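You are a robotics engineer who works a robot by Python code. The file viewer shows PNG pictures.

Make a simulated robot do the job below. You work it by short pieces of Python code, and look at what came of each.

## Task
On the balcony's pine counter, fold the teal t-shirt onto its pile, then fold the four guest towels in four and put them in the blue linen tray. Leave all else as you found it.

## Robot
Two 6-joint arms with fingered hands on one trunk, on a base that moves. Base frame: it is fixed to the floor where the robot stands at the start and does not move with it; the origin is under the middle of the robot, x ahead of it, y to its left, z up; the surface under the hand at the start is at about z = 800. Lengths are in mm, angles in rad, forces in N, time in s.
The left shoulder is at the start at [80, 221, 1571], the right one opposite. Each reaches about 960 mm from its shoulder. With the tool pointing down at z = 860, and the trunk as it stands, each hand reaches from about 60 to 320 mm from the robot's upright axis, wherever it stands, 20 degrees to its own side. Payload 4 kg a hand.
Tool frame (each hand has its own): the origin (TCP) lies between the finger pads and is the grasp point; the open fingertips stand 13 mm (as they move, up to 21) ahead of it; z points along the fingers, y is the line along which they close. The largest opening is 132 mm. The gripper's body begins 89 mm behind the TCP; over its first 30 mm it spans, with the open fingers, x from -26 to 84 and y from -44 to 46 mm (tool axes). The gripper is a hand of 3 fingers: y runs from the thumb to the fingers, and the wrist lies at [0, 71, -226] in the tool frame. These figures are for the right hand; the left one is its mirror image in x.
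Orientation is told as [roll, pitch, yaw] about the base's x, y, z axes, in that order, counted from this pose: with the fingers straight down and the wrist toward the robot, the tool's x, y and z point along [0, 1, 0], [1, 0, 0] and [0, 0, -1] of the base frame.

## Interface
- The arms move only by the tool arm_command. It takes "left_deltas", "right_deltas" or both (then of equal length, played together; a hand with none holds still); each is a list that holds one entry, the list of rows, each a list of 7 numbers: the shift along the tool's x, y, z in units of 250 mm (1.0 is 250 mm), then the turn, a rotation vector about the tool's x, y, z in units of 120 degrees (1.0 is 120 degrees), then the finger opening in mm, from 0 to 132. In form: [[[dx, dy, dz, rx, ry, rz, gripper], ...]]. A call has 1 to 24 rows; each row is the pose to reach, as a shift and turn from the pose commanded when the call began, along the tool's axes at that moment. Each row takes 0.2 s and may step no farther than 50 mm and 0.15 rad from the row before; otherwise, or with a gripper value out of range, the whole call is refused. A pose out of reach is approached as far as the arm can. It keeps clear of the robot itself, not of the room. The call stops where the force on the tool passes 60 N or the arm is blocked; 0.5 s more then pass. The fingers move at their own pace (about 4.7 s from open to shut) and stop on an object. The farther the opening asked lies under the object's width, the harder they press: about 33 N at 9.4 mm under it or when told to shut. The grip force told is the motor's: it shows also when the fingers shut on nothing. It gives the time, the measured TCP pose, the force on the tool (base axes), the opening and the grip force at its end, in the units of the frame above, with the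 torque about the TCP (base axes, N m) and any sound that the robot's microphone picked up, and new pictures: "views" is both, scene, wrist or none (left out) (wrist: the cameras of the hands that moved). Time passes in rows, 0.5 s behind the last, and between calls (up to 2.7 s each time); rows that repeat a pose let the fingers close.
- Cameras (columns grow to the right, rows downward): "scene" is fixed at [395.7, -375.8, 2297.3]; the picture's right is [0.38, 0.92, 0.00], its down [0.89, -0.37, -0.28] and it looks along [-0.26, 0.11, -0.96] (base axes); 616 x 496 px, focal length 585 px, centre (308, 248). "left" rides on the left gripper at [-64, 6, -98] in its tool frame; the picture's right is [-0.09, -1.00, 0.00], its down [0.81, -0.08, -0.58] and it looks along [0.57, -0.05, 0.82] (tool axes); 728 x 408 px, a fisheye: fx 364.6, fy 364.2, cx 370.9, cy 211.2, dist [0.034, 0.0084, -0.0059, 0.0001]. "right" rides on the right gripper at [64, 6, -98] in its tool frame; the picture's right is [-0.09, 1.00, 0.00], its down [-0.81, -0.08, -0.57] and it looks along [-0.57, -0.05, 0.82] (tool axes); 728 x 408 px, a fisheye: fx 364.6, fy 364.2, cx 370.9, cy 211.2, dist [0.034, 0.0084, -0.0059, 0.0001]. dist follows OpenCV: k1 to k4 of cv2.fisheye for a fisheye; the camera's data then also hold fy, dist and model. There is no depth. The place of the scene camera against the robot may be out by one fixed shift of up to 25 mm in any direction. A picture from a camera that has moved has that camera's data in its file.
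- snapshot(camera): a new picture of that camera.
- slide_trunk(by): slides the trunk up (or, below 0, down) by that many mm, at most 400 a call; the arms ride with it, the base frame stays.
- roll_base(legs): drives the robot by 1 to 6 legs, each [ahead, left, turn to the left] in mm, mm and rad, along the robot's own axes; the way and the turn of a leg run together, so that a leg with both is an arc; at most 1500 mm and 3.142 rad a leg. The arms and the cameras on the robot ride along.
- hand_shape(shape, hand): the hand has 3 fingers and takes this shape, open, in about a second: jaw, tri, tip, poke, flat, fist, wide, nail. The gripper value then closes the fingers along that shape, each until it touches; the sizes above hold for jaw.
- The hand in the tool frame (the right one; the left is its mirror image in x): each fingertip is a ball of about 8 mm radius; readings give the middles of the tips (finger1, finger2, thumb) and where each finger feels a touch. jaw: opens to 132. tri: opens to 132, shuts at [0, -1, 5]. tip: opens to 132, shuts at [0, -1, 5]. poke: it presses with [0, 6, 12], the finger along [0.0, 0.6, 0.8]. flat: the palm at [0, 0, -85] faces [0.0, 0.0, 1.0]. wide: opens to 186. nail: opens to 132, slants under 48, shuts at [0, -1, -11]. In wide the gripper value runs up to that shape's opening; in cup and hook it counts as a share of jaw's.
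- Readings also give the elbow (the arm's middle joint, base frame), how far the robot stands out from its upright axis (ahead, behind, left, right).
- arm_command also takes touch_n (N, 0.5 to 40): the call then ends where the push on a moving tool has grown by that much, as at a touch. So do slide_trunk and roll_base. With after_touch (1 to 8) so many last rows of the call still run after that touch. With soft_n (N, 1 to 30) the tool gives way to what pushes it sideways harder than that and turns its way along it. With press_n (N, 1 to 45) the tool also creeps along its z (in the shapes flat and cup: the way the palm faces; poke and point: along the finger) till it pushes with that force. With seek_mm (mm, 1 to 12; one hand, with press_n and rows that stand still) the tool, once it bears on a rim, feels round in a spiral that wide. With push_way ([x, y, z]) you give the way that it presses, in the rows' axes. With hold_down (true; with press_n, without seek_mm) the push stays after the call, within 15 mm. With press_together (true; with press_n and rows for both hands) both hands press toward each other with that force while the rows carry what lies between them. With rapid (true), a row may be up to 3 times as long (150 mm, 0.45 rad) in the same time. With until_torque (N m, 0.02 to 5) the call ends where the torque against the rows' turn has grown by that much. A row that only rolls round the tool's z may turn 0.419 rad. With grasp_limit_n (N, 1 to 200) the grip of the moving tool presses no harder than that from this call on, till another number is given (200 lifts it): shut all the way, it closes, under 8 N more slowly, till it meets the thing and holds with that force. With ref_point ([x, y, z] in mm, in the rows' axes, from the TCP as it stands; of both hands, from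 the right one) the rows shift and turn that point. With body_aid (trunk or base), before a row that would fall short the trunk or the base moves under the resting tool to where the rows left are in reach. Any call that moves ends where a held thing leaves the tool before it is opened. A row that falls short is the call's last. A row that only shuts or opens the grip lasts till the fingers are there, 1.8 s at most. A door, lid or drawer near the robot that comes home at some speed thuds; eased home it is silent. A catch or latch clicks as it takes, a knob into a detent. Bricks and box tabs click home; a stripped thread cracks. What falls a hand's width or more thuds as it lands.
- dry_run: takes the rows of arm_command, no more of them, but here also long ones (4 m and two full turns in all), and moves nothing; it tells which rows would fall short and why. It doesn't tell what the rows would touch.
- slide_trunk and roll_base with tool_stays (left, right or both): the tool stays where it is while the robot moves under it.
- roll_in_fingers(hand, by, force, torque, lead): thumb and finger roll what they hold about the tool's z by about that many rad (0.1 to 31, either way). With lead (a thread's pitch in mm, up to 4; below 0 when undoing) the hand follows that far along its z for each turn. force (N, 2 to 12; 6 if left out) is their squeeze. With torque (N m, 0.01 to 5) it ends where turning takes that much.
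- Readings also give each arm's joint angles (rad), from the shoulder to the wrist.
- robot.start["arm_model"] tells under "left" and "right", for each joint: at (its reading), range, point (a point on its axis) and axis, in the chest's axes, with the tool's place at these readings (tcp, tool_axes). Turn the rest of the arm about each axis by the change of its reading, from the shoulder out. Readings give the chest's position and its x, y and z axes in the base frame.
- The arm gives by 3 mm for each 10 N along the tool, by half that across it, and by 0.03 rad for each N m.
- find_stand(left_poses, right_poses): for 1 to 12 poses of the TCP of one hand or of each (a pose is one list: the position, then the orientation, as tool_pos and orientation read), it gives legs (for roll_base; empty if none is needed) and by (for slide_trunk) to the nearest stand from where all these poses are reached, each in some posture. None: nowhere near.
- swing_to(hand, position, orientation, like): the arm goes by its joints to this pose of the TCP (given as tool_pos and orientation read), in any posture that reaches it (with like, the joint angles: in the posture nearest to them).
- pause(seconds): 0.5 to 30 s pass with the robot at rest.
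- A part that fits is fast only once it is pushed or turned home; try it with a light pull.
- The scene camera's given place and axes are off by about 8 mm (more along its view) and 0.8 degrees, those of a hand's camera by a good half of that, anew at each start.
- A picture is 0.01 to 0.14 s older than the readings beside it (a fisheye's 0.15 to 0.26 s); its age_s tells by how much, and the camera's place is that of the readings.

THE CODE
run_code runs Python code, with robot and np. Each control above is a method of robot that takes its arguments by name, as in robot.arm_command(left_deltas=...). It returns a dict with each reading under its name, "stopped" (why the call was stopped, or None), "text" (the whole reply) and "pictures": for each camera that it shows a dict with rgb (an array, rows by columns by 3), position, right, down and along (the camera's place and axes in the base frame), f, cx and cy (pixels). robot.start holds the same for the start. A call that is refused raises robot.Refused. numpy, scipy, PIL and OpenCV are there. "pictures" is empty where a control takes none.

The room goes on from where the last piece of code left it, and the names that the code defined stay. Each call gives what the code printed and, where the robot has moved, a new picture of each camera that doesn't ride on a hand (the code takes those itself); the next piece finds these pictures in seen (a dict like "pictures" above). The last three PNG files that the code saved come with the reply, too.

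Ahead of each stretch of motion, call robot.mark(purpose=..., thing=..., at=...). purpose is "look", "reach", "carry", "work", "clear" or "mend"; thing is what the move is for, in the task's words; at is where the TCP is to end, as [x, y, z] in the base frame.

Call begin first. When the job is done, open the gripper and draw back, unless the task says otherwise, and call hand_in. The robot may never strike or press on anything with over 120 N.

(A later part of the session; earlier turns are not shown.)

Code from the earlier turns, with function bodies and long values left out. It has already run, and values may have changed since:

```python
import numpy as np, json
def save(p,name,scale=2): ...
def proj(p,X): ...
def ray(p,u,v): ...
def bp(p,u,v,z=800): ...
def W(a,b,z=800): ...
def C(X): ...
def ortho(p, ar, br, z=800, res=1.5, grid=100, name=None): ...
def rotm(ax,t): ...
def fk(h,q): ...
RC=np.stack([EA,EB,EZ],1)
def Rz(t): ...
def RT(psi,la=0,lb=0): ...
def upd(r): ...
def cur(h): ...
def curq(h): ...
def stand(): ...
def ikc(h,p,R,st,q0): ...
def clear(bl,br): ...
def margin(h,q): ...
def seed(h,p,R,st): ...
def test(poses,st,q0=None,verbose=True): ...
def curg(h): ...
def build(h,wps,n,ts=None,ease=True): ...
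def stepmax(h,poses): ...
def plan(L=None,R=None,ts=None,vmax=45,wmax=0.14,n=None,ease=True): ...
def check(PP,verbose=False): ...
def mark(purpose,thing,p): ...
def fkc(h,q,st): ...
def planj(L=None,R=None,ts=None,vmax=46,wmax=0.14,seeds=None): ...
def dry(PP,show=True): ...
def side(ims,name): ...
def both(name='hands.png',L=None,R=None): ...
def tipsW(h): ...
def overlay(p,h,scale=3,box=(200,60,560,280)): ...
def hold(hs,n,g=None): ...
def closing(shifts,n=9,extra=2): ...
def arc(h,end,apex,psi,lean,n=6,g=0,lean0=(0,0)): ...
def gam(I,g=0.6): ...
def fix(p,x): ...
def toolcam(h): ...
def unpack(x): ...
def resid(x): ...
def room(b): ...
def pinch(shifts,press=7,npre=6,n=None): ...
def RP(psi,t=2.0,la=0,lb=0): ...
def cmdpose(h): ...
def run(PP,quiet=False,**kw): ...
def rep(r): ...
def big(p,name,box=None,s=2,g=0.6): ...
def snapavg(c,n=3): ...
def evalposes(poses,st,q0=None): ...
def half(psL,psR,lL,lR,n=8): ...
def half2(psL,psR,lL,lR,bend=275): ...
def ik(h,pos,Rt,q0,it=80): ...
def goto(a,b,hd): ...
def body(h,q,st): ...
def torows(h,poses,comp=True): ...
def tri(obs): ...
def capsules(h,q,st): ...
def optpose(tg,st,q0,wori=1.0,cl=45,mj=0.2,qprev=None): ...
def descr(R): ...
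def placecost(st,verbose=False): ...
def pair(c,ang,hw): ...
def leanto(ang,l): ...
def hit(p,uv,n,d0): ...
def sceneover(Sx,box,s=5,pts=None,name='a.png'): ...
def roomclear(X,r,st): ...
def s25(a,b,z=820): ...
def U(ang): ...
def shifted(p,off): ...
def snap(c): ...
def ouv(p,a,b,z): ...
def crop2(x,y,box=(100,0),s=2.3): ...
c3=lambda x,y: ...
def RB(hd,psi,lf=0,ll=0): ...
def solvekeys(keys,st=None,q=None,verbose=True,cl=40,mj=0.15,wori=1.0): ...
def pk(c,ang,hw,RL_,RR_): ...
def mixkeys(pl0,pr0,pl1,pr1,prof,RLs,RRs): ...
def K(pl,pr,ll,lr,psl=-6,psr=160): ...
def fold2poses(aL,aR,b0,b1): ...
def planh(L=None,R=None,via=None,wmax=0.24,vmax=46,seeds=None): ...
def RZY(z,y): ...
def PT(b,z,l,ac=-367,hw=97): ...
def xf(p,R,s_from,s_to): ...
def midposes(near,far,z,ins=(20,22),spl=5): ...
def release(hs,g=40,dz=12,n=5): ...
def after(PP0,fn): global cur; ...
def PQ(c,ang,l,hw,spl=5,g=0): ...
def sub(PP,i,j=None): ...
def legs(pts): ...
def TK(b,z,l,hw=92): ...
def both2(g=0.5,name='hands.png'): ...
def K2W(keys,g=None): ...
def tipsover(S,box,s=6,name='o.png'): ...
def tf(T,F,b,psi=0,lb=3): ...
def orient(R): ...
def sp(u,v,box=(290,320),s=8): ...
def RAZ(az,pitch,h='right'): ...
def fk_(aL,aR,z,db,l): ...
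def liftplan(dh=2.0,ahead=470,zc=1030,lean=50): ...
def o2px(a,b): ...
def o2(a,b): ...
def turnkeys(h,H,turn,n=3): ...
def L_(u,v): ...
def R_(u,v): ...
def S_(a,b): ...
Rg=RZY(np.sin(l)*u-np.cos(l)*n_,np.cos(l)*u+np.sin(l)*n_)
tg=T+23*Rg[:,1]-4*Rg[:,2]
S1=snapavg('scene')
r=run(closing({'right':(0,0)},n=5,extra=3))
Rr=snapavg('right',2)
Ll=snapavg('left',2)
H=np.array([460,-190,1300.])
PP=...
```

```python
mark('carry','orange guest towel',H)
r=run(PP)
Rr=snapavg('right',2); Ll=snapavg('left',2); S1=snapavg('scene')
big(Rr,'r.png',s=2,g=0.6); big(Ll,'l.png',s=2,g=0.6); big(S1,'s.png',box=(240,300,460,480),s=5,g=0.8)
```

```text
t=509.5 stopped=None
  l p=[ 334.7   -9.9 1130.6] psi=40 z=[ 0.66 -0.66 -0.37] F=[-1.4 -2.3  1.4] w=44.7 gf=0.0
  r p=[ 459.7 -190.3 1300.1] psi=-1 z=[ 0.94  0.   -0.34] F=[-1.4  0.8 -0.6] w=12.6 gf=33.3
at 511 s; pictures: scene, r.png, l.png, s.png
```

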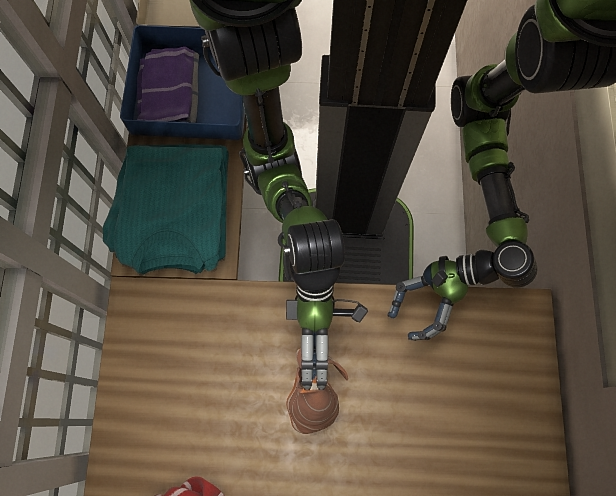

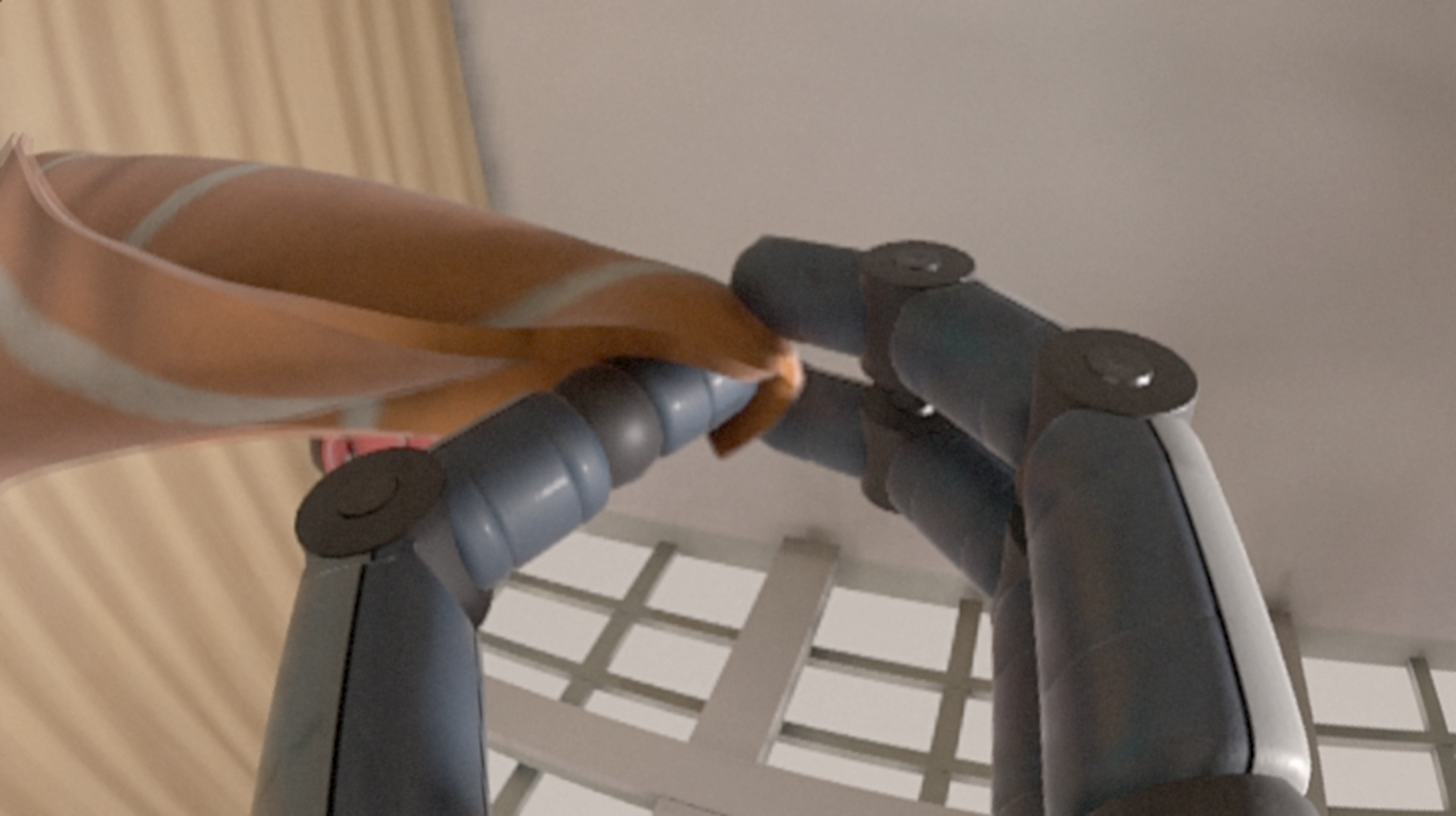

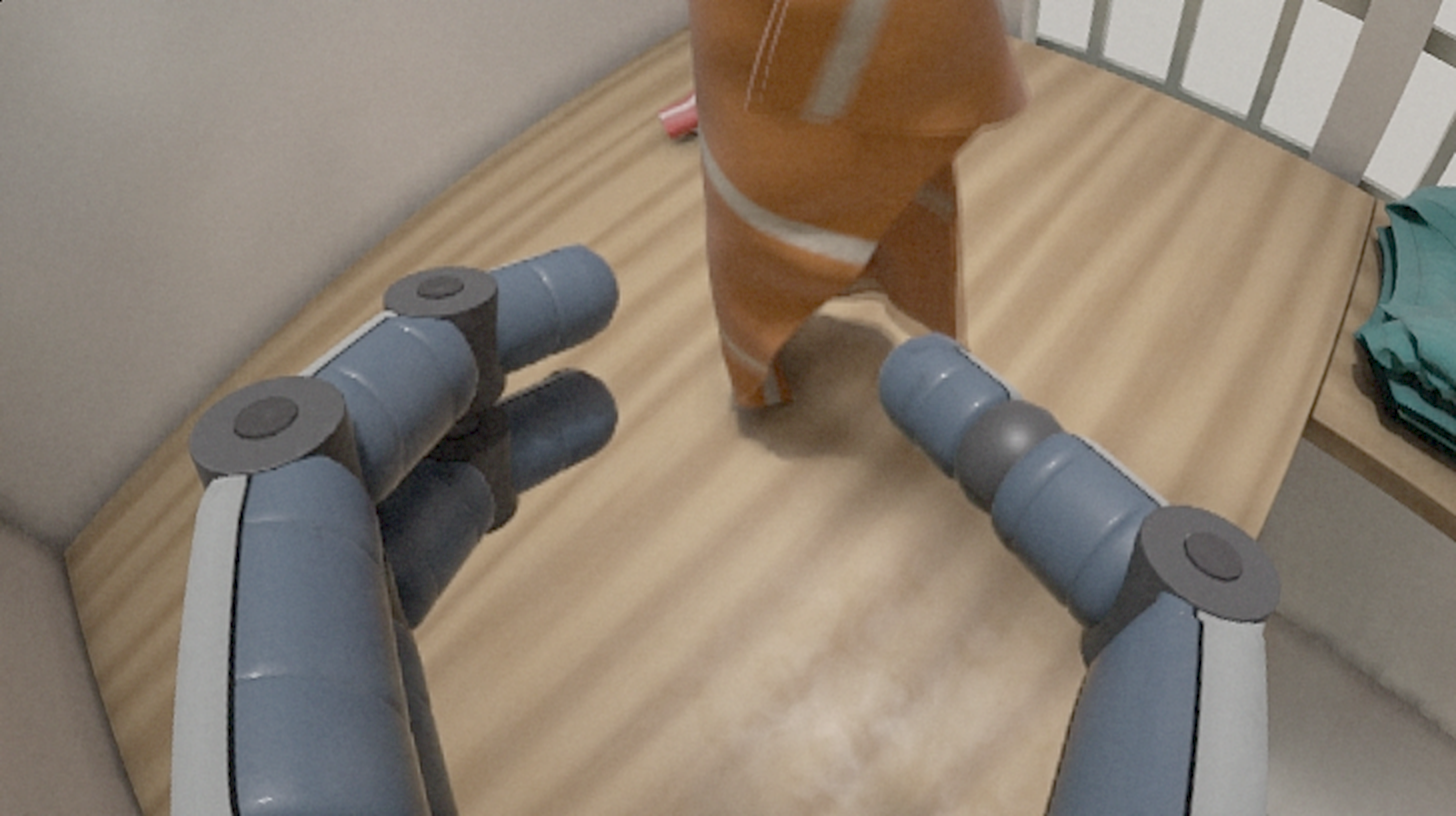

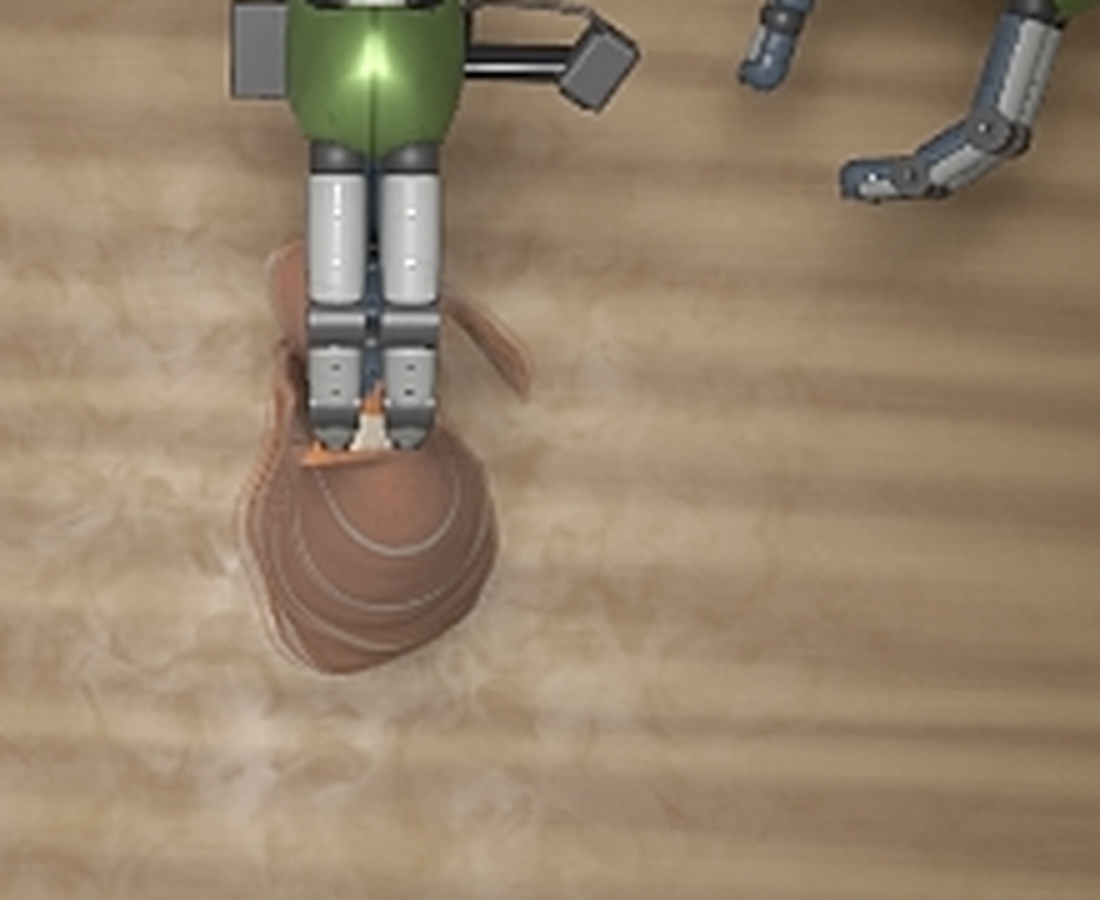

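```python
Rr=snap('right'); Ll=snap('left'); S1=snap('scene')
big(Rr,'r.png',box=(0,30,300,280),s=4,g=0.6); big(Ll,'l.png',box=(300,0,560,220),s=4,g=0.55); big(S1,'s.png',box=(270,330,370,440),s=9,g=0.8)
```

```text
at 513 s; pictures: r.png, l.png, s.png
```

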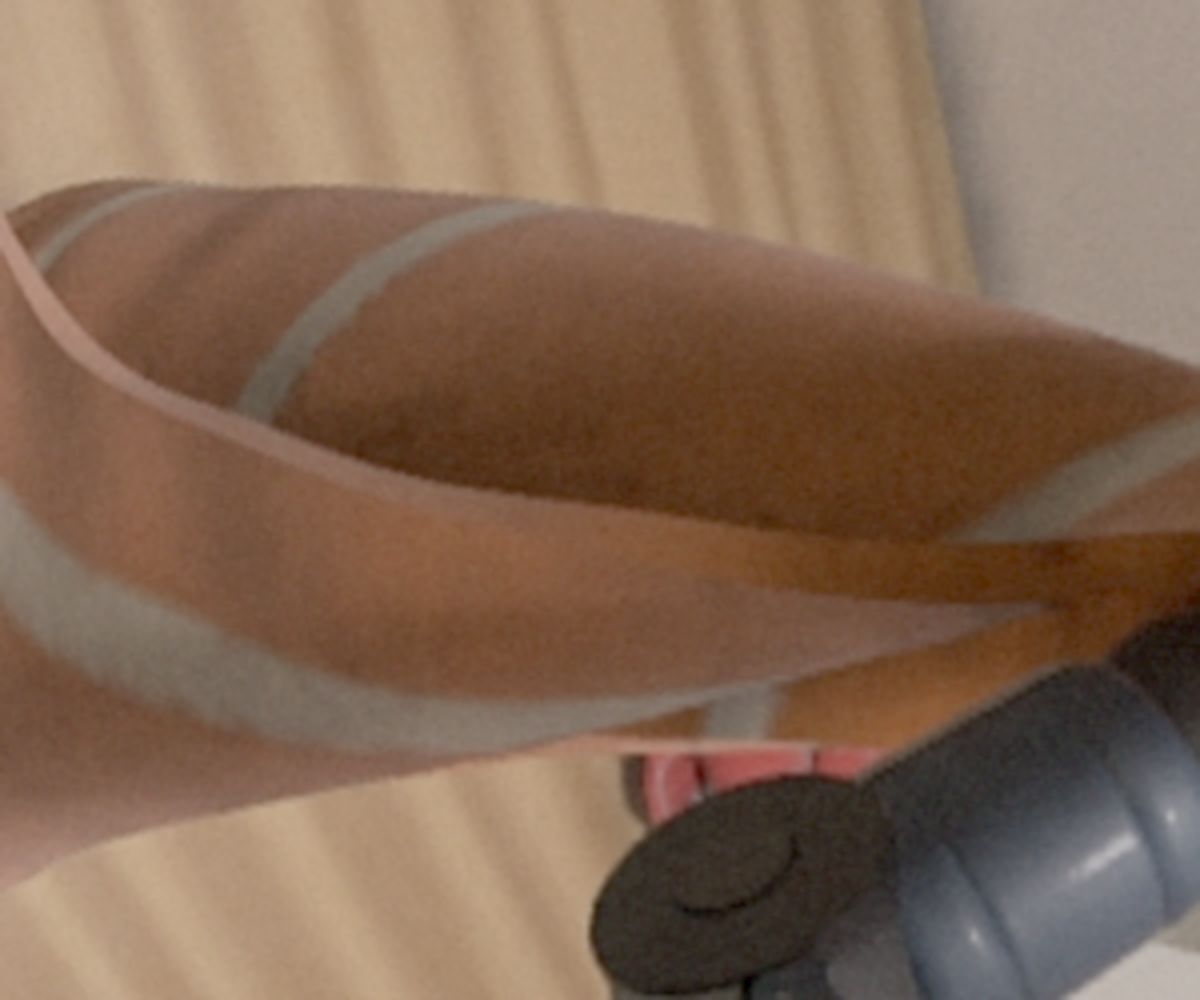

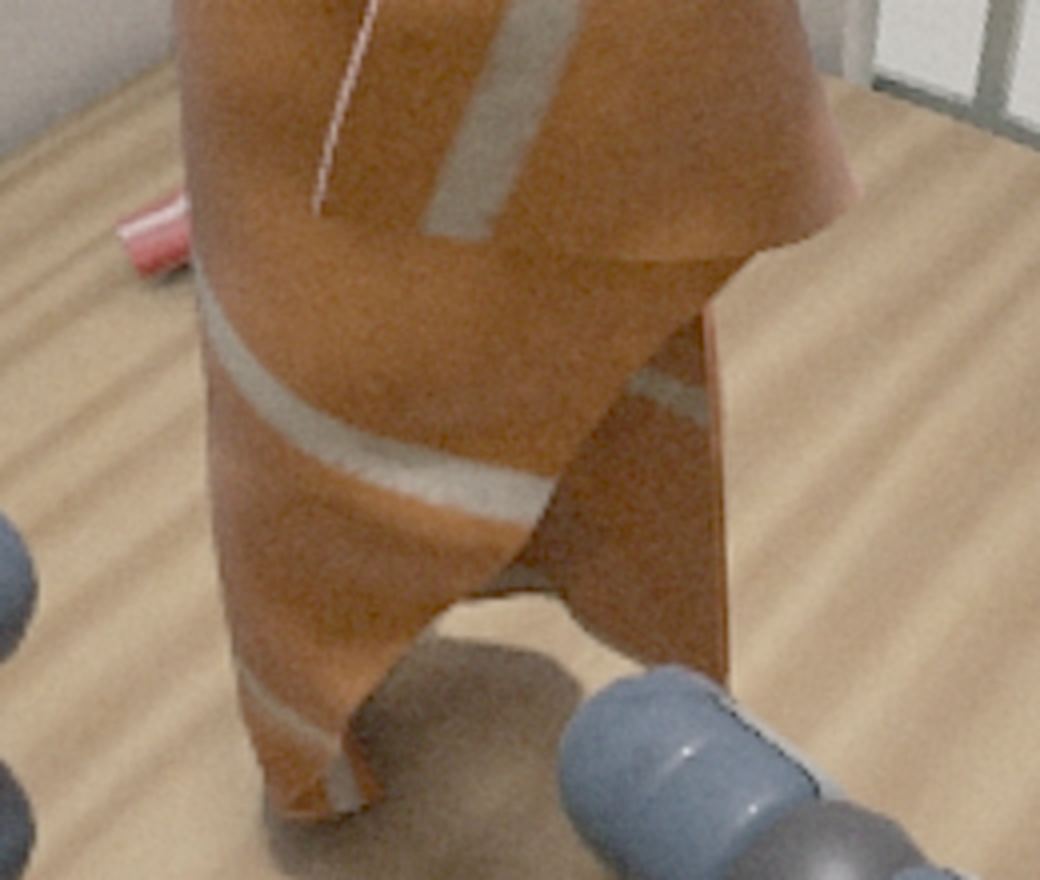

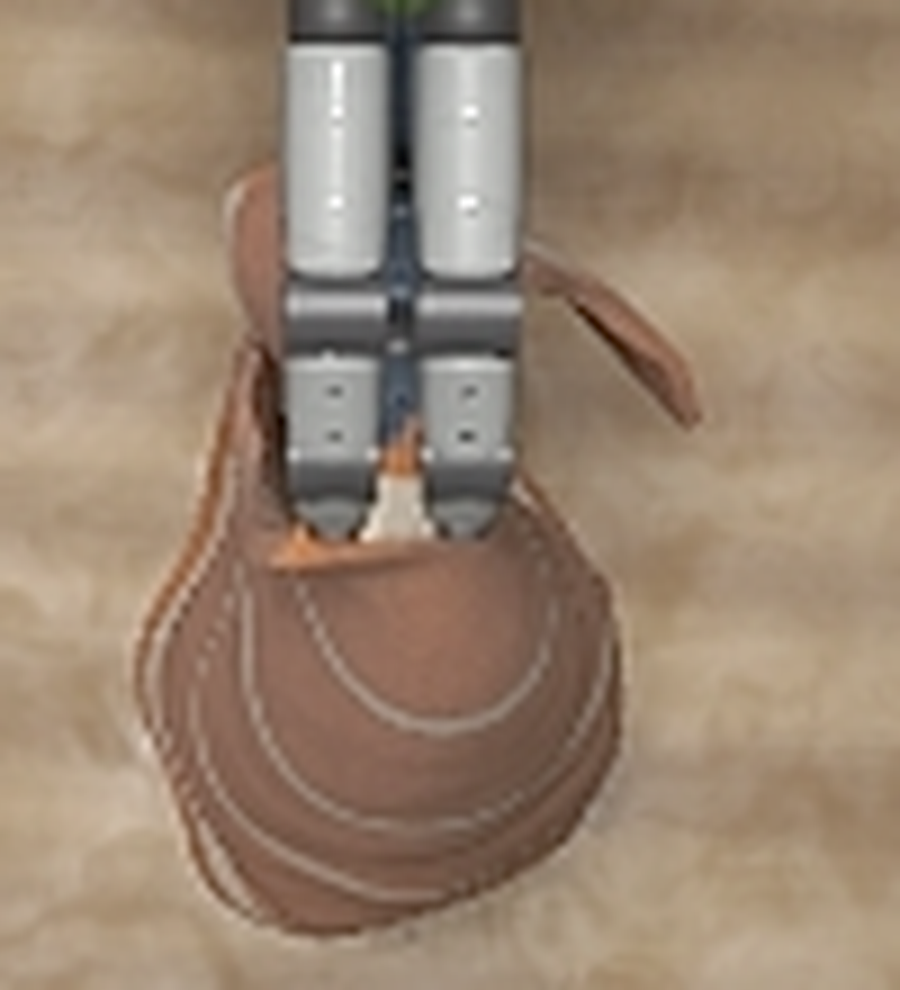

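```python
c2,e=tri([(Ll,(379.5,53)),(S1,(347,377.2))]); print(c2,e,np.linalg.norm(c2-cur('right')[0]))
# points along lower (long) edge
for uvl in [(414,59),(450,65),(480,64),(505,57),(514,47)]:
    d=RC.T@ray(Ll,*uvl); o=RC.T@Ll['position']
    print(uvl,[( (o+d*t).round().astype(int).tolist(), ((ouv(S1,*(o+d*t))-[270,330])*9).round().astype(int).tolist()) for t in (200,220,240,260,280)])
d=RC.T@ray(Ll,393,0); o=RC.T@Ll['position']
print([( (o+d*t).round().astype(int).tolist(), ((ouv(S1,*(o+d*t))-[270,330])*9).round().astype(int).tolist()) for t in (200,220,240,260,280)])
print(ouv(Rr,*c2))
```

```text
[ 434.9 -120.4 1085. ] [0.9, 0.9] 227.5216901853372
(414, 59) [([383, -95, 1112], [814, 177]), ([394, -108, 1101], [751, 229]), ([404, -121, 1090], [689, 280]), ([415, -134, 1079], [628, 330]), ([425, -147, 1068], [567, 379])]
(450, 65) [([367, -105, 1110], [771, 102]), ([376, -119, 1098], [704, 146]), ([384, -132, 1087], [639, 190]), ([393, -146, 1075], [574, 233]), ([402, -160, 1064], [511, 275])]
(480, 64) [([354, -113, 1111], [733, 40]), ([361, -128, 1099], [663, 78]), ([368, -143, 1088], [594, 116]), ([376, -157, 1077], [527, 153]), ([383, -172, 1065], [460, 190])]
(505, 57) [([343, -121, 1115], [698, -11]), ([350, -137, 1104], [625, 23]), ([356, -152, 1093], [553, 57]), ([362, -168, 1082], [483, 90]), ([369, -183, 1072], [413, 122])]
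(514, 47) [([341, -126, 1120], [680, -26]), ([347, -142, 1110], [605, 7]), ([353, -157, 1099], [531, 39]), ([359, -173, 1089], [458, 71]), ([365, -189, 1079], [386, 102])]
[([400, -102, 1141], [792, 239]), ([412, -116, 1132], [725, 298]), ([424, -130, 1124], [659, 357]), ([436, -143, 1115], [593, 415]), ([448, -157, 1107], [528, 472])]
[-2.91425928 68.19642021]
at 513 s; pictures: none, as the robot has not moved
```

```python
pR,RR=cur('right'); g0=np.array([412,-133,1101.]); 
q0={h:curq(h) for h in ('left','right')}
for H,turn,az in [((480,-110,1303),60,-70),((485,-80,1303),65,-65),((490,-60,1303),70,-62),((490,-100,1303),70,-65),((490,-60,1303),60,-72)]:
    H=np.array(H,float); Q=Rz(np.radians(turn)); g=H+Q@(g0-pR); Rl=RAZ(az,15,'left')
    keys=turnkeys('right',H,turn,4)
    poses=[{'right':k} for k in keys]
    print(H,turn,az,g.round(),evalposes(poses,stand(),{'right':q0['right']}))
    test([{'left':(g-80*Rl[:,2],Rl),'right':keys[-1]},{'left':(g,Rl),'right':keys[-1]}],stand(),q0)
```

```text
[ 480. -110. 1303.] 60 -70 [ 407. -123. 1104.] {'e': 5.9, 'm': 0.0, 'clr': 1000000000.0, 'L': 536.0, 'B': 474.0, 'W': 363.0, 'Z': 354.0}
l [ 380  -50 1125] e=0 q=[ 0.1 -0.1  1.7  1.4 -2.   0.1] m=0.01 {'L': 199, 'B': 540, 'W': 642, 'Z': 312} | r [ 480 -110 1303] e=6 q=[-0.1  0.2  2.1  0.5 -2.  -0.7] m=0.00 {'L': 536, 'B': 474, 'W': 363, 'Z': 373} | clr 169
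l [ 407 -123 1104] e=0 q=[-0.1 -0.   1.5  1.4 -1.8  0.1] m=0.22 {'L': 222, 'B': 513, 'W': 569, 'Z': 291} | r [ 480 -110 1303] e=6 q=[-0.1  0.2  2.1  0.5 -2.  -0.7] m=0.00 {'L': 536, 'B': 474, 'W': 363, 'Z': 373} | clr 123
[ 485.  -80. 1303.] 65 -65 [ 413.  -99. 1104.] {'e': 3.43, 'm': 0.0, 'clr': 1000000000.0, 'L': 506.0, 'B': 469.0, 'W': 363.0, 'Z': 355.0}
l [ 380  -29 1125] e=0 q=[ 0.2 -0.1  1.7  1.4 -2.   0.1] m=0.04 {'L': 180, 'B': 545, 'W': 662, 'Z': 311} | r [ 485  -80 1303] e=3 q=[-0.1  0.3  2.1  0.5 -2.  -0.8] m=0.00 {'L': 506, 'B': 469, 'W': 363, 'Z': 379} | clr 168
l [ 413  -99 1104] e=0 q=[-0.  -0.   1.6  1.4 -1.8  0.1] m=0.25 {'L': 222, 'B': 512, 'W': 592, 'Z': 291} | r [ 485  -80 1303] e=3 q=[-0.1  0.3  2.1  0.5 -2.  -0.8] m=0.00 {'L': 506, 'B': 469, 'W': 363, 'Z': 379} | clr 123
[ 490.  -60. 1303.] 70 -62 [ 420.  -85. 1104.] {'e': 3.16, 'm': 0.0, 'clr': 1000000000.0, 'L': 487.0, 'B': 463.0, 'W': 363.0, 'Z': 355.0}
l [ 384  -17 1125] e=0 q=[ 0.2 -0.2  1.8  1.4 -2.   0.1] m=0.05 {'L': 169, 'B': 545, 'W': 674, 'Z': 311} | r [ 490  -60 1303] e=3 q=[-0.2  0.3  2.   0.5 -2.  -0.8] m=0.00 {'L': 487, 'B': 463, 'W': 363, 'Z': 386} | clr 168
l [ 420  -85 1104] e=0 q=[ 0.  -0.1  1.6  1.4 -1.7  0.1] m=0.27 {'L': 222, 'B': 508, 'W': 605, 'Z': 291} | r [ 490  -60 1303] e=3 q=[-0.2  0.3  2.   0.5 -2.  -0.8] m=0.00 {'L': 487, 'B': 463, 'W': 363, 'Z': 386} | clr 122
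[ 490. -100. 1303.] 70 -65 [ 420. -125. 1104.] {'e': 14.63, 'm': 0.0, 'clr': 1000000000.0, 'L': 526.0, 'B': 456.0, 'W': 363.0, 'Z': 355.0}
l [ 387  -55 1125] e=0 q=[ 0.1 -0.1  1.7  1.4 -1.9  0.1] m=0.11 {'L': 206, 'B': 538, 'W': 636, 'Z': 311} | r [ 490 -100 1303] e=15 q=[-0.1  0.3  2.   0.6 -2.  -0.9] m=0.00 {'L': 526, 'B': 456, 'W': 363, 'Z': 385} | clr 172
l [ 420 -125 1104] e=0 q=[-0.1 -0.   1.6  1.4 -1.7  0.1] m=0.32 {'L': 222, 'B': 505, 'W': 566, 'Z': 291} | r [ 490 -100 1303] e=15 q=[-0.1  0.3  2.   0.6 -2.  -0.9] m=0.00 {'L': 526, 'B': 456, 'W': 363, 'Z': 385} | clr 126
[ 490.  -60. 1303.] 60 -72 [ 417.  -73. 1104.] {'e': 0.21, 'm': 0.03, 'clr': 1000000000.0, 'L': 486.0, 'B': 467.0, 'W': 363.0, 'Z': 355.0}
l [ 393    1 1125] e=49 q=[ 0.3 -0.   1.6  1.4 -2.   0.1] m=0.00 {'L': 145, 'B': 498, 'W': 698, 'Z': 311} | r [ 490  -60 1303] e=0 q=[-0.2  0.3  2.1  0.4 -2.  -0.6] m=0.03 {'L': 486, 'B': 467, 'W': 363, 'Z': 377} | clr 160
l [ 417  -73 1104] e=0 q=[ 0.1  0.   1.5  1.3 -2.   0.1] m=0.05 {'L': 222, 'B': 498, 'W': 619, 'Z': 291} | r [ 490  -60 1303] e=0 q=[-0.2  0.3  2.1  0.4 -2.  -0.6] m=0.03 {'L': 486, 'B': 467, 'W': 363, 'Z': 377} | clr 121
at 513 s; pictures: none, as the robot has not moved
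```

```python
H=np.array([490,-70,1303.]); turn=68; az=-62
Q=Rz(np.radians(turn)); g=H+Q@(g0-pR); Rl=RAZ(az,15,'left')
keys=[(pR+(H-pR)*f,Rz(np.radians(turn*f))@RT(0,-70+5*f,0),0) for f in (1/3,2/3,1)]
pre=g-95*Rl[:,2]+np.array([-4,-6,-4]); print(g,pre)
PP=plan(R=keys,L=[(pre,Rl,44)],wmax=0.115)
w=check(PP); ok=dry(PP,False)
if ok and w['e']<2 and w['clr']>18:
    mark('reach','orange guest towel',pre)
    r=run(PP)
    Rr=snap('right'); Ll=snap('left'); S1=snap('scene')
    big(Ll,'l.png',s=2,g=0.55); big(S1,'s.png',box=(300,300,460,460),s=6,g=0.8)
```

```text
[ 419.02457164  -92.736343   1103.9       ] [ 371.94447446  -17.7144641  1124.48780928]
rows 14 {'e': 28.79, 'clr': 171.04, 'm': 0.0, 'L': 170.0, 'B': 449.0, 'W': 363.0, 'Z': 311.0, 'dq': 0.1} {'left': array([ 0.2, -0.2,  1.8,  1.4, -2. ,  0.1]), 'right': array([-0.2,  0.3,  2. ,  0.4, -2. , -0.8])}
dry: right hand would fall short: row 9, 10, 11, 12, 13, 14 (row 9: joint 5 at its end (1 is at the shoulder); short by 5.0 mm and 0.052 rad; no clear posture reaches the last pose from here; it does with the base -100.0 mm ahead and 0.0 to the left; it does with the tool turned by [0.192, -0.07, 0.175] rad about the base axes; with body_aid the robot looks for a place from which the rows are in reach)
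left fingertips at the last pose, as now bent (base frame): [[361.0, -175.0, 1135.0], [362.0, -168.0, 1112.0], [301.0, -174.0, 1123.0]]
right fingertips at the last pose, as now bent (base frame): [[413.0, -252.0, 1308.0], [430.0, -269.0, 1308.0], [416.0, -266.0, 1297.0]]
at 513 s; pictures: scene
```

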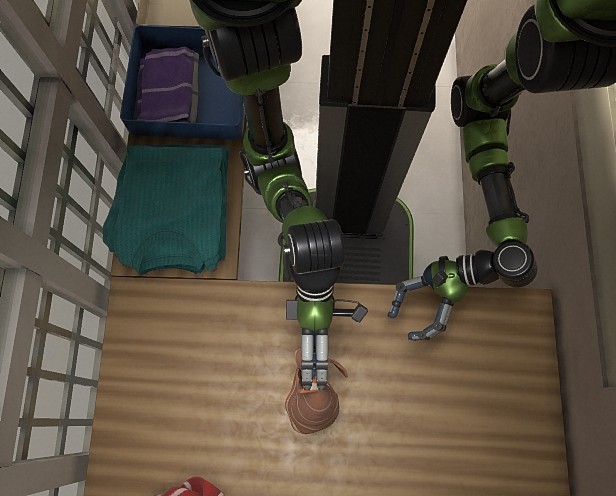

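```python
keys=[(pR+(H-pR)*f,Rz(np.radians(turn*f))@RT(0,-70-4*f,0),0) for f in (1/3,2/3,1)]
Rl=RAZ(az,13,'left'); pre=g-92*Rl[:,2]+np.array([-2,-6,-2]); print(g,pre)
PP=plan(R=keys,L=[(pre,Rl,44)],wmax=0.115)
w=check(PP); ok=dry(PP,False)
if ok and w['e']<2 and w['clr']>18:
    mark('reach','orange guest towel',pre)
    r=run(PP)
    Rr=snap('right'); Ll=snap('left'); S1=snap('scene')
    big(Ll,'l.png',s=2,g=0.55); big(S1,'s.png',box=(300,300,460,460),s=6,g=0.8)
```

```text
[ 419.02457164  -92.736343   1103.9       ] [ 374.94018023  -19.5871143  1122.595497  ]
rows 14 {'e': 0.3, 'clr': 170.48, 'm': 0.06, 'L': 170.0, 'B': 465.0, 'W': 363.0, 'Z': 306.0, 'dq': 0.1} {'left': array([ 0.2, -0.2,  1.8,  1.4, -1.9,  0.1]), 'right': array([-0.1,  0.3,  2. ,  0.6, -1.9, -0.8])}
t=516.4 stopped=None
  l p=[ 375.   -20.4 1122.5] psi=28 z=[ 0.45 -0.86 -0.23] F=[-2.6 -1.6  2. ] w=44.7 gf=0.1
  r p=[ 489.6  -69.8 1302.2] psi=68 z=[ 0.36  0.89 -0.28] F=[-1.   1.7 -2. ] w=12.0 gf=33.2
at 517 s; pictures: scene, l.png, s.png
```

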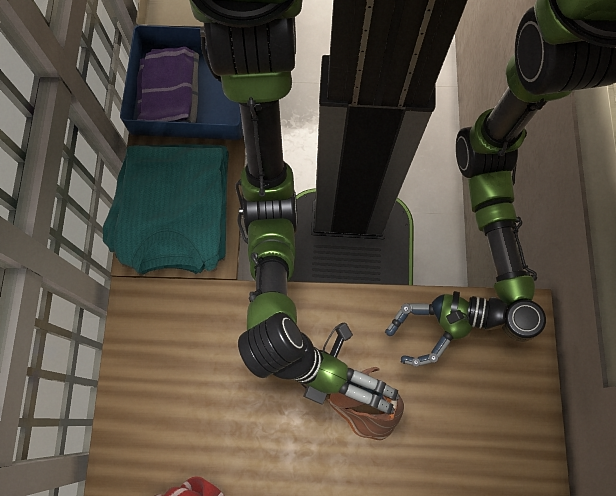

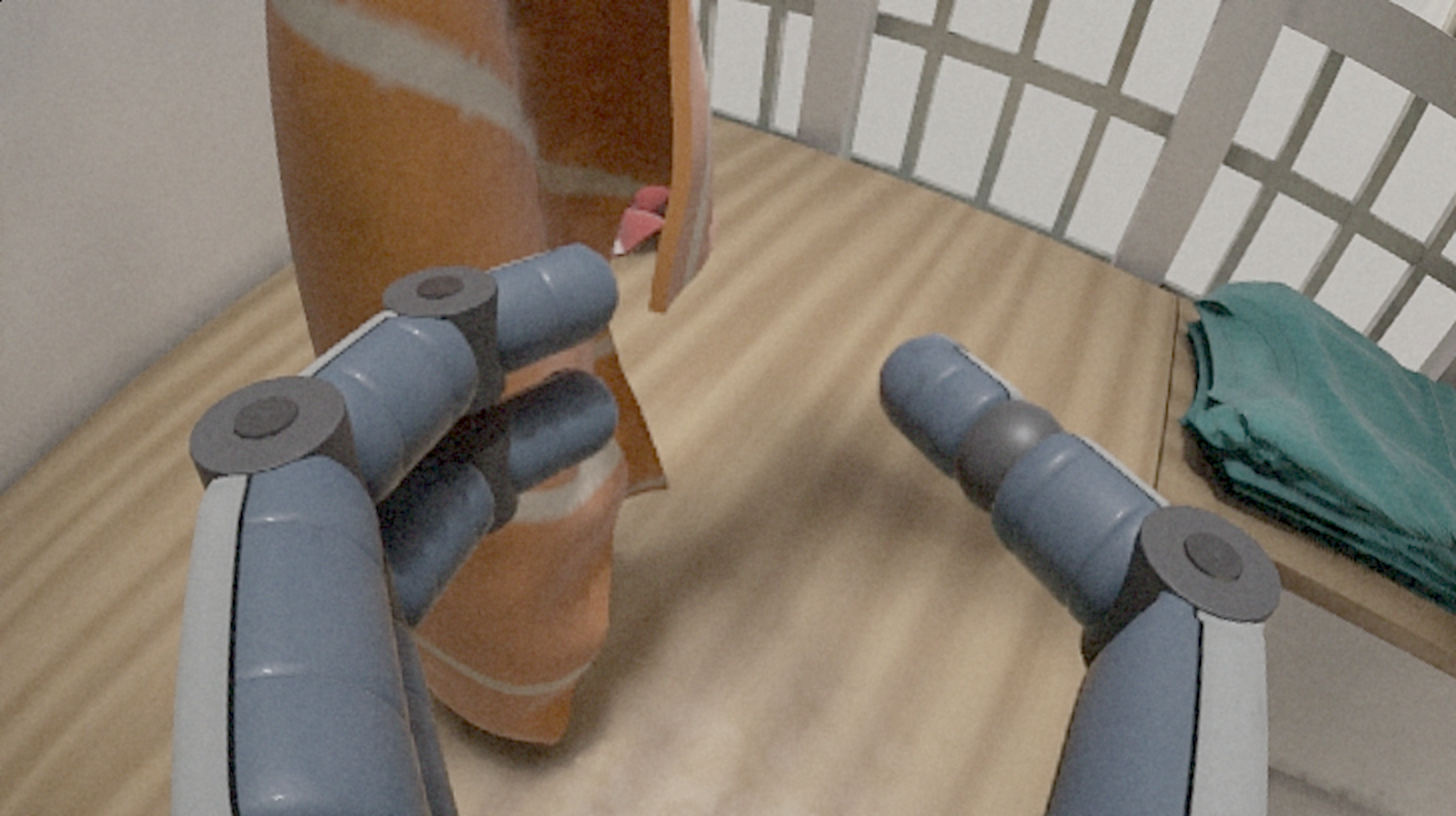

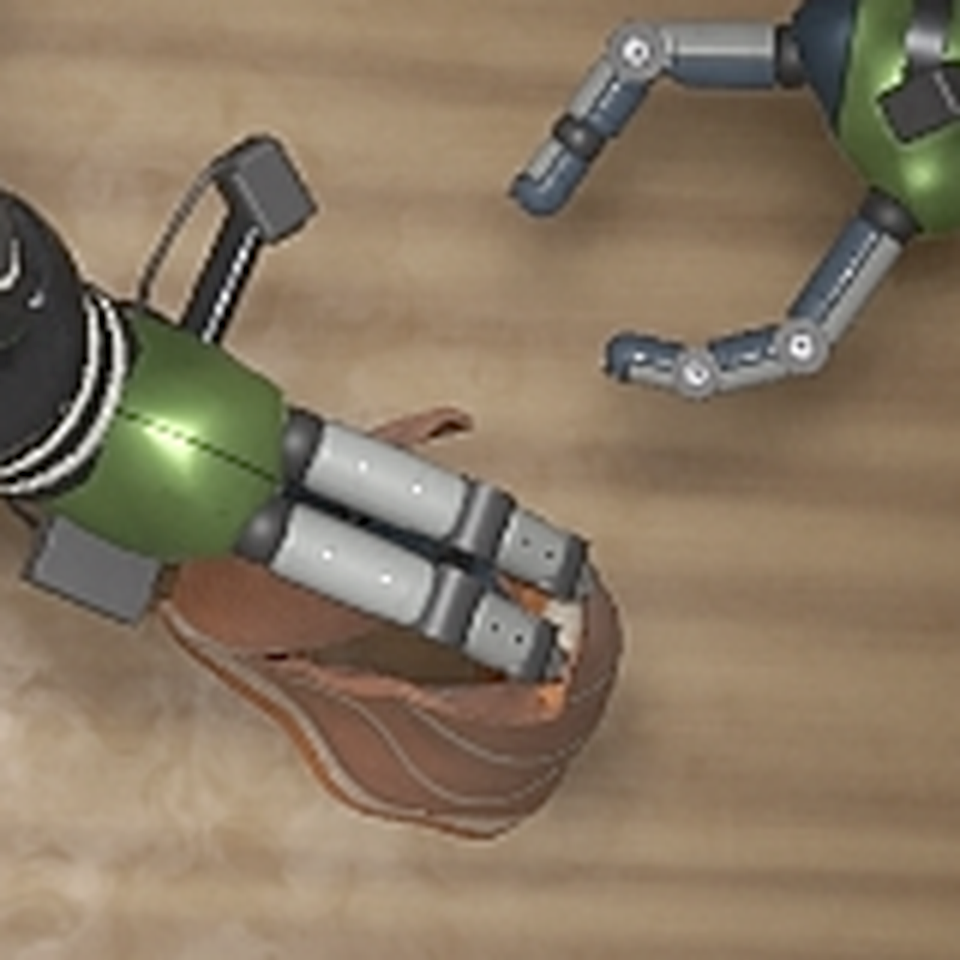

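```python
ims=[]
for i in range(3):
    Ll=snap('left'); S1=snap('scene')
    ims.append(big(Ll,None,box=(280,0,400,200),s=4,g=0.55))
side(ims,'l.png'); big(S1,'s.png',box=(320,330,430,450),s=8,g=0.8)
```

```text
at 519 s; pictures: l.png, s.png
```

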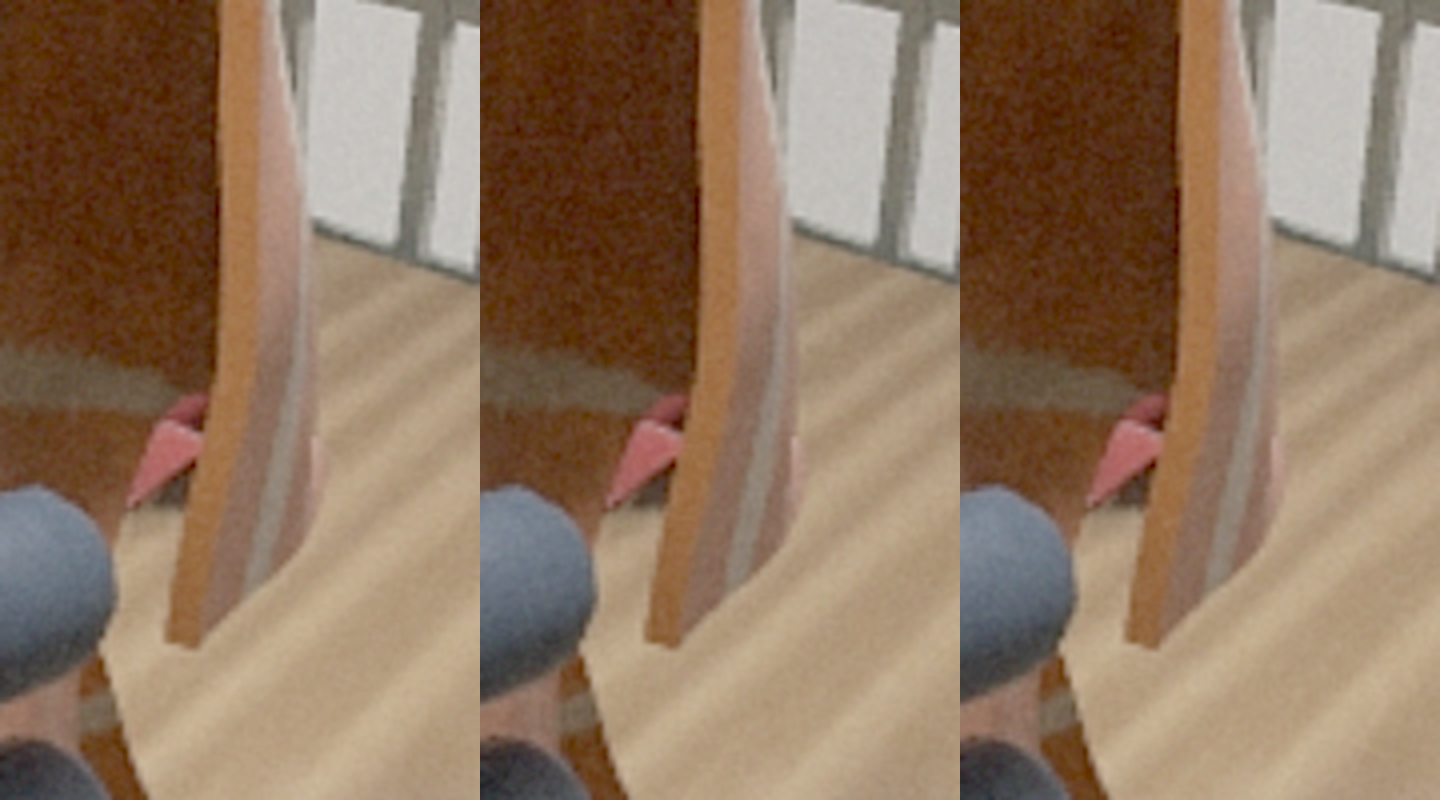

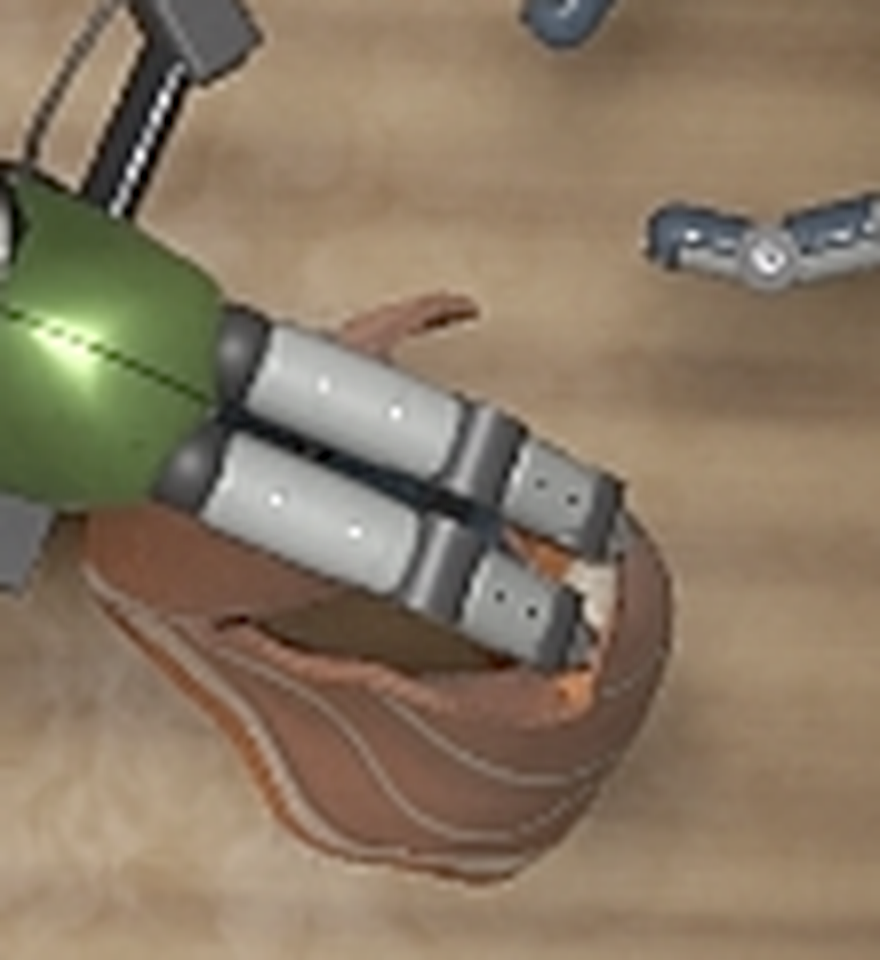

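```python
c2,e=tri([(Ll,(280+183/4,645/4)),(S1,(320+478/8,330+311/8))]); print(c2,e,np.linalg.norm(c2-cur('right')[0]))
pL,RL=cur('left'); print('in tool',RL.T@(c2-pL))
for uvl in [(280+255/4,592/4),(280+215/4,480/4),(280+238/4,300/4),(280+240/4,100/4)]:
    d=RC.T@ray(Ll,*uvl); o=RC.T@Ll['position']
    print(uvl,[( (o+d*t).round().astype(int).tolist(), ((ouv(S1,*(o+d*t))-[320,330])*8).round().astype(int).tolist()) for t in (180,195,210,225,240)])
```

```text
[ 417.5  -55.2 1088.5] [0.4, 0.4] 225.99483721579938
in tool [21.67569503 21.28691515 57.04362688]
(343.75, 148.0) [([413, -65, 1092], [439, 289]), ([419, -75, 1083], [394, 314]), ([424, -85, 1073], [350, 340]), ([430, -96, 1064], [307, 365]), ([436, -106, 1054], [264, 389])]
(333.75, 120.0) [([422, -69, 1103], [427, 321]), ([428, -80, 1094], [381, 349]), ([435, -90, 1086], [335, 378]), ([441, -101, 1077], [290, 405]), ([448, -111, 1069], [246, 433])]
(339.5, 75.0) [([426, -80, 1122], [391, 332]), ([433, -91, 1115], [341, 362]), ([440, -103, 1108], [292, 391]), ([447, -114, 1101], [243, 421]), ([453, -125, 1094], [195, 450])]
(340.0, 25.0) [([432, -88, 1144], [368, 349]), ([439, -100, 1139], [315, 381]), ([446, -112, 1134], [263, 413]), ([454, -124, 1129], [211, 444]), ([461, -136, 1124], [159, 476])]
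at 519 s; pictures: none, as the robot has not moved
```

```python
g=np.array([419.5,-80,1101.]); Rl=RAZ(-64,14,'left')
via=g-42*Rl[:,2]+5*Rl[:,1]
PP=plan(L=[(via,Rl,40),(g,Rl,40)],vmax=22)
w=check(PP); ok=dry(PP,False)
if ok and w['e']<2 and w['clr']>18:
    mark('reach','orange guest towel',g)
    r=run(PP)
    Ll=snap('left'); S1=snap('scene')
    big(Ll,'l.png',box=(150,0,600,330),s=3,g=0.55); big(S1,'s.png',box=(320,330,430,450),s=8,g=0.8)
```

```text
rows 5 {'e': 0.3, 'clr': 129.8, 'm': 0.07, 'L': 176.0, 'B': 468.0, 'W': 363.0, 'Z': 286.0, 'dq': 0.05} {'left': array([ 0. , -0. ,  1.6,  1.4, -1.8,  0.1])}
t=520.9 stopped=None
  l p=[ 419.1  -80.3 1101.4] psi=26 z=[ 0.42 -0.87 -0.24] F=[-2.2 -1.   1.5] w=40.5 gf=0.0
  r p=[ 490.   -69.8 1302. ] psi=68 z=[ 0.36  0.89 -0.28] F=[-0.8  2.  -1.8] w=12.0 gf=32.7
at 522 s; pictures: scene, l.png, s.png
```

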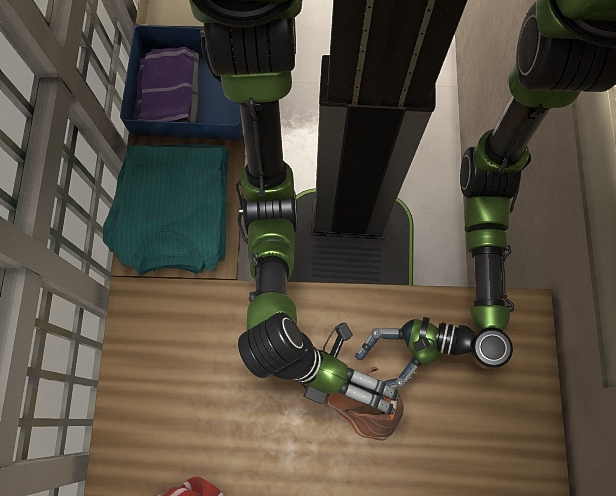

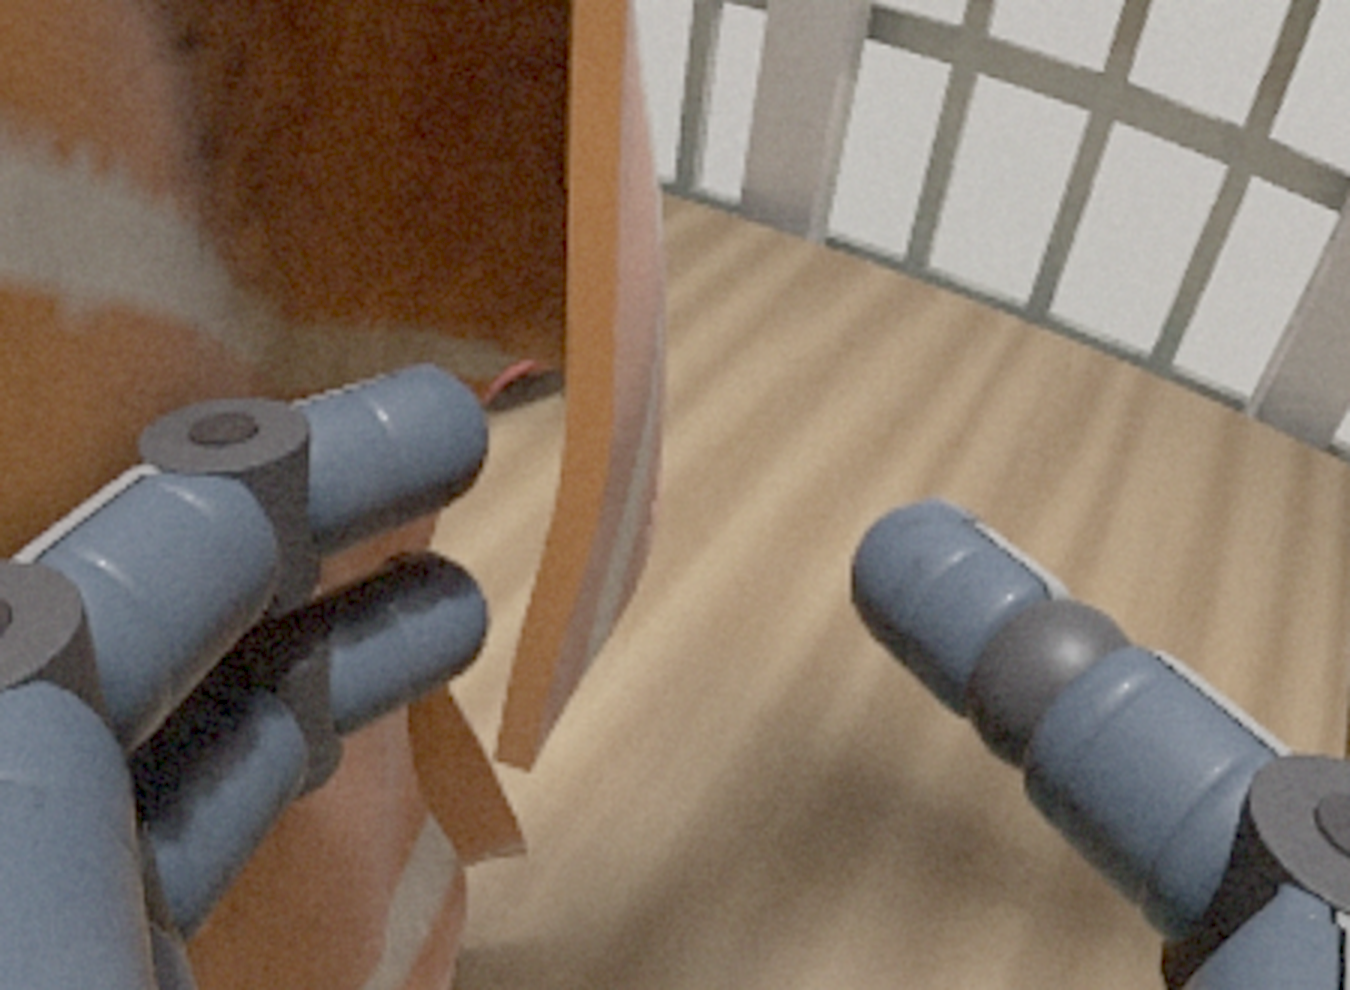

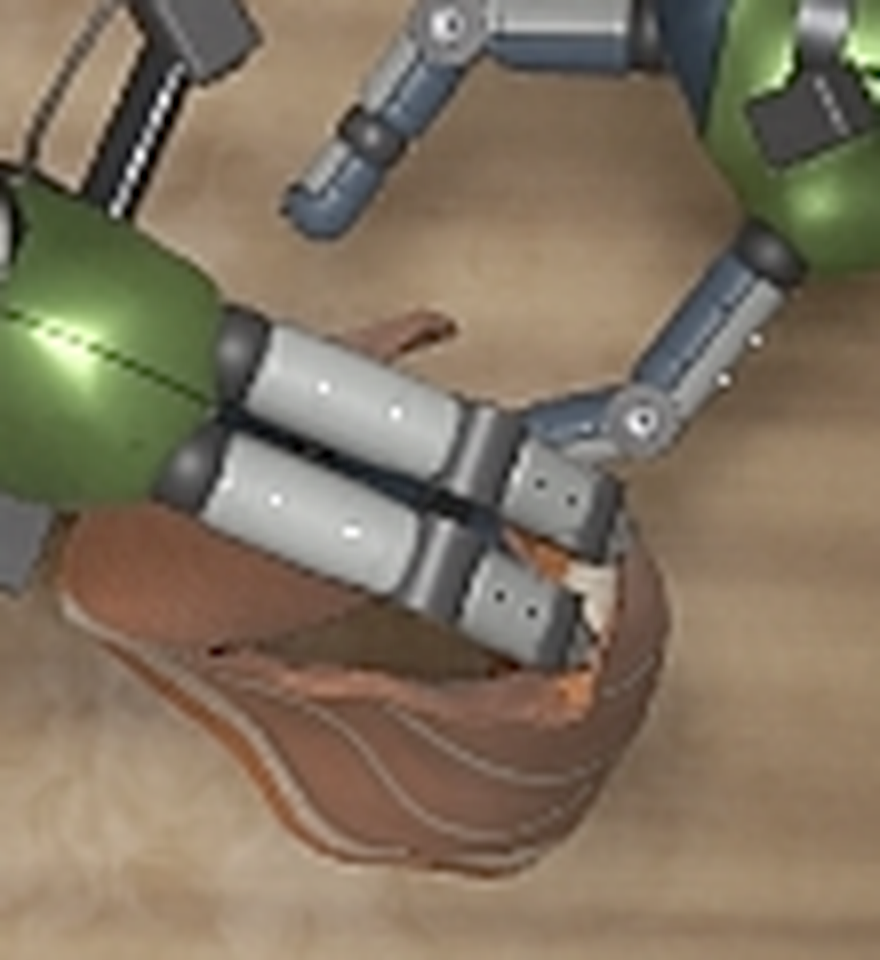

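```python
c2,e=tri([(Ll,(321,255.7)),(S1,(320+456/8,330+330/8))]); pL,RL=cur('left'); print(c2,e,RL.T@(c2-pL),np.linalg.norm(c2-cur('right')[0]))
print(RL.round(2))
```

```text
[ 424.   -59.2 1086. ] [1.9, 1.9] [ 18.98300494  13.66060961 -12.56133636] 226.1104760776973
[[-0.11  0.9   0.42]
 [ 0.22  0.44 -0.87]
 [-0.97 -0.   -0.24]]
at 522 s; pictures: none, as the robot has not moved
```

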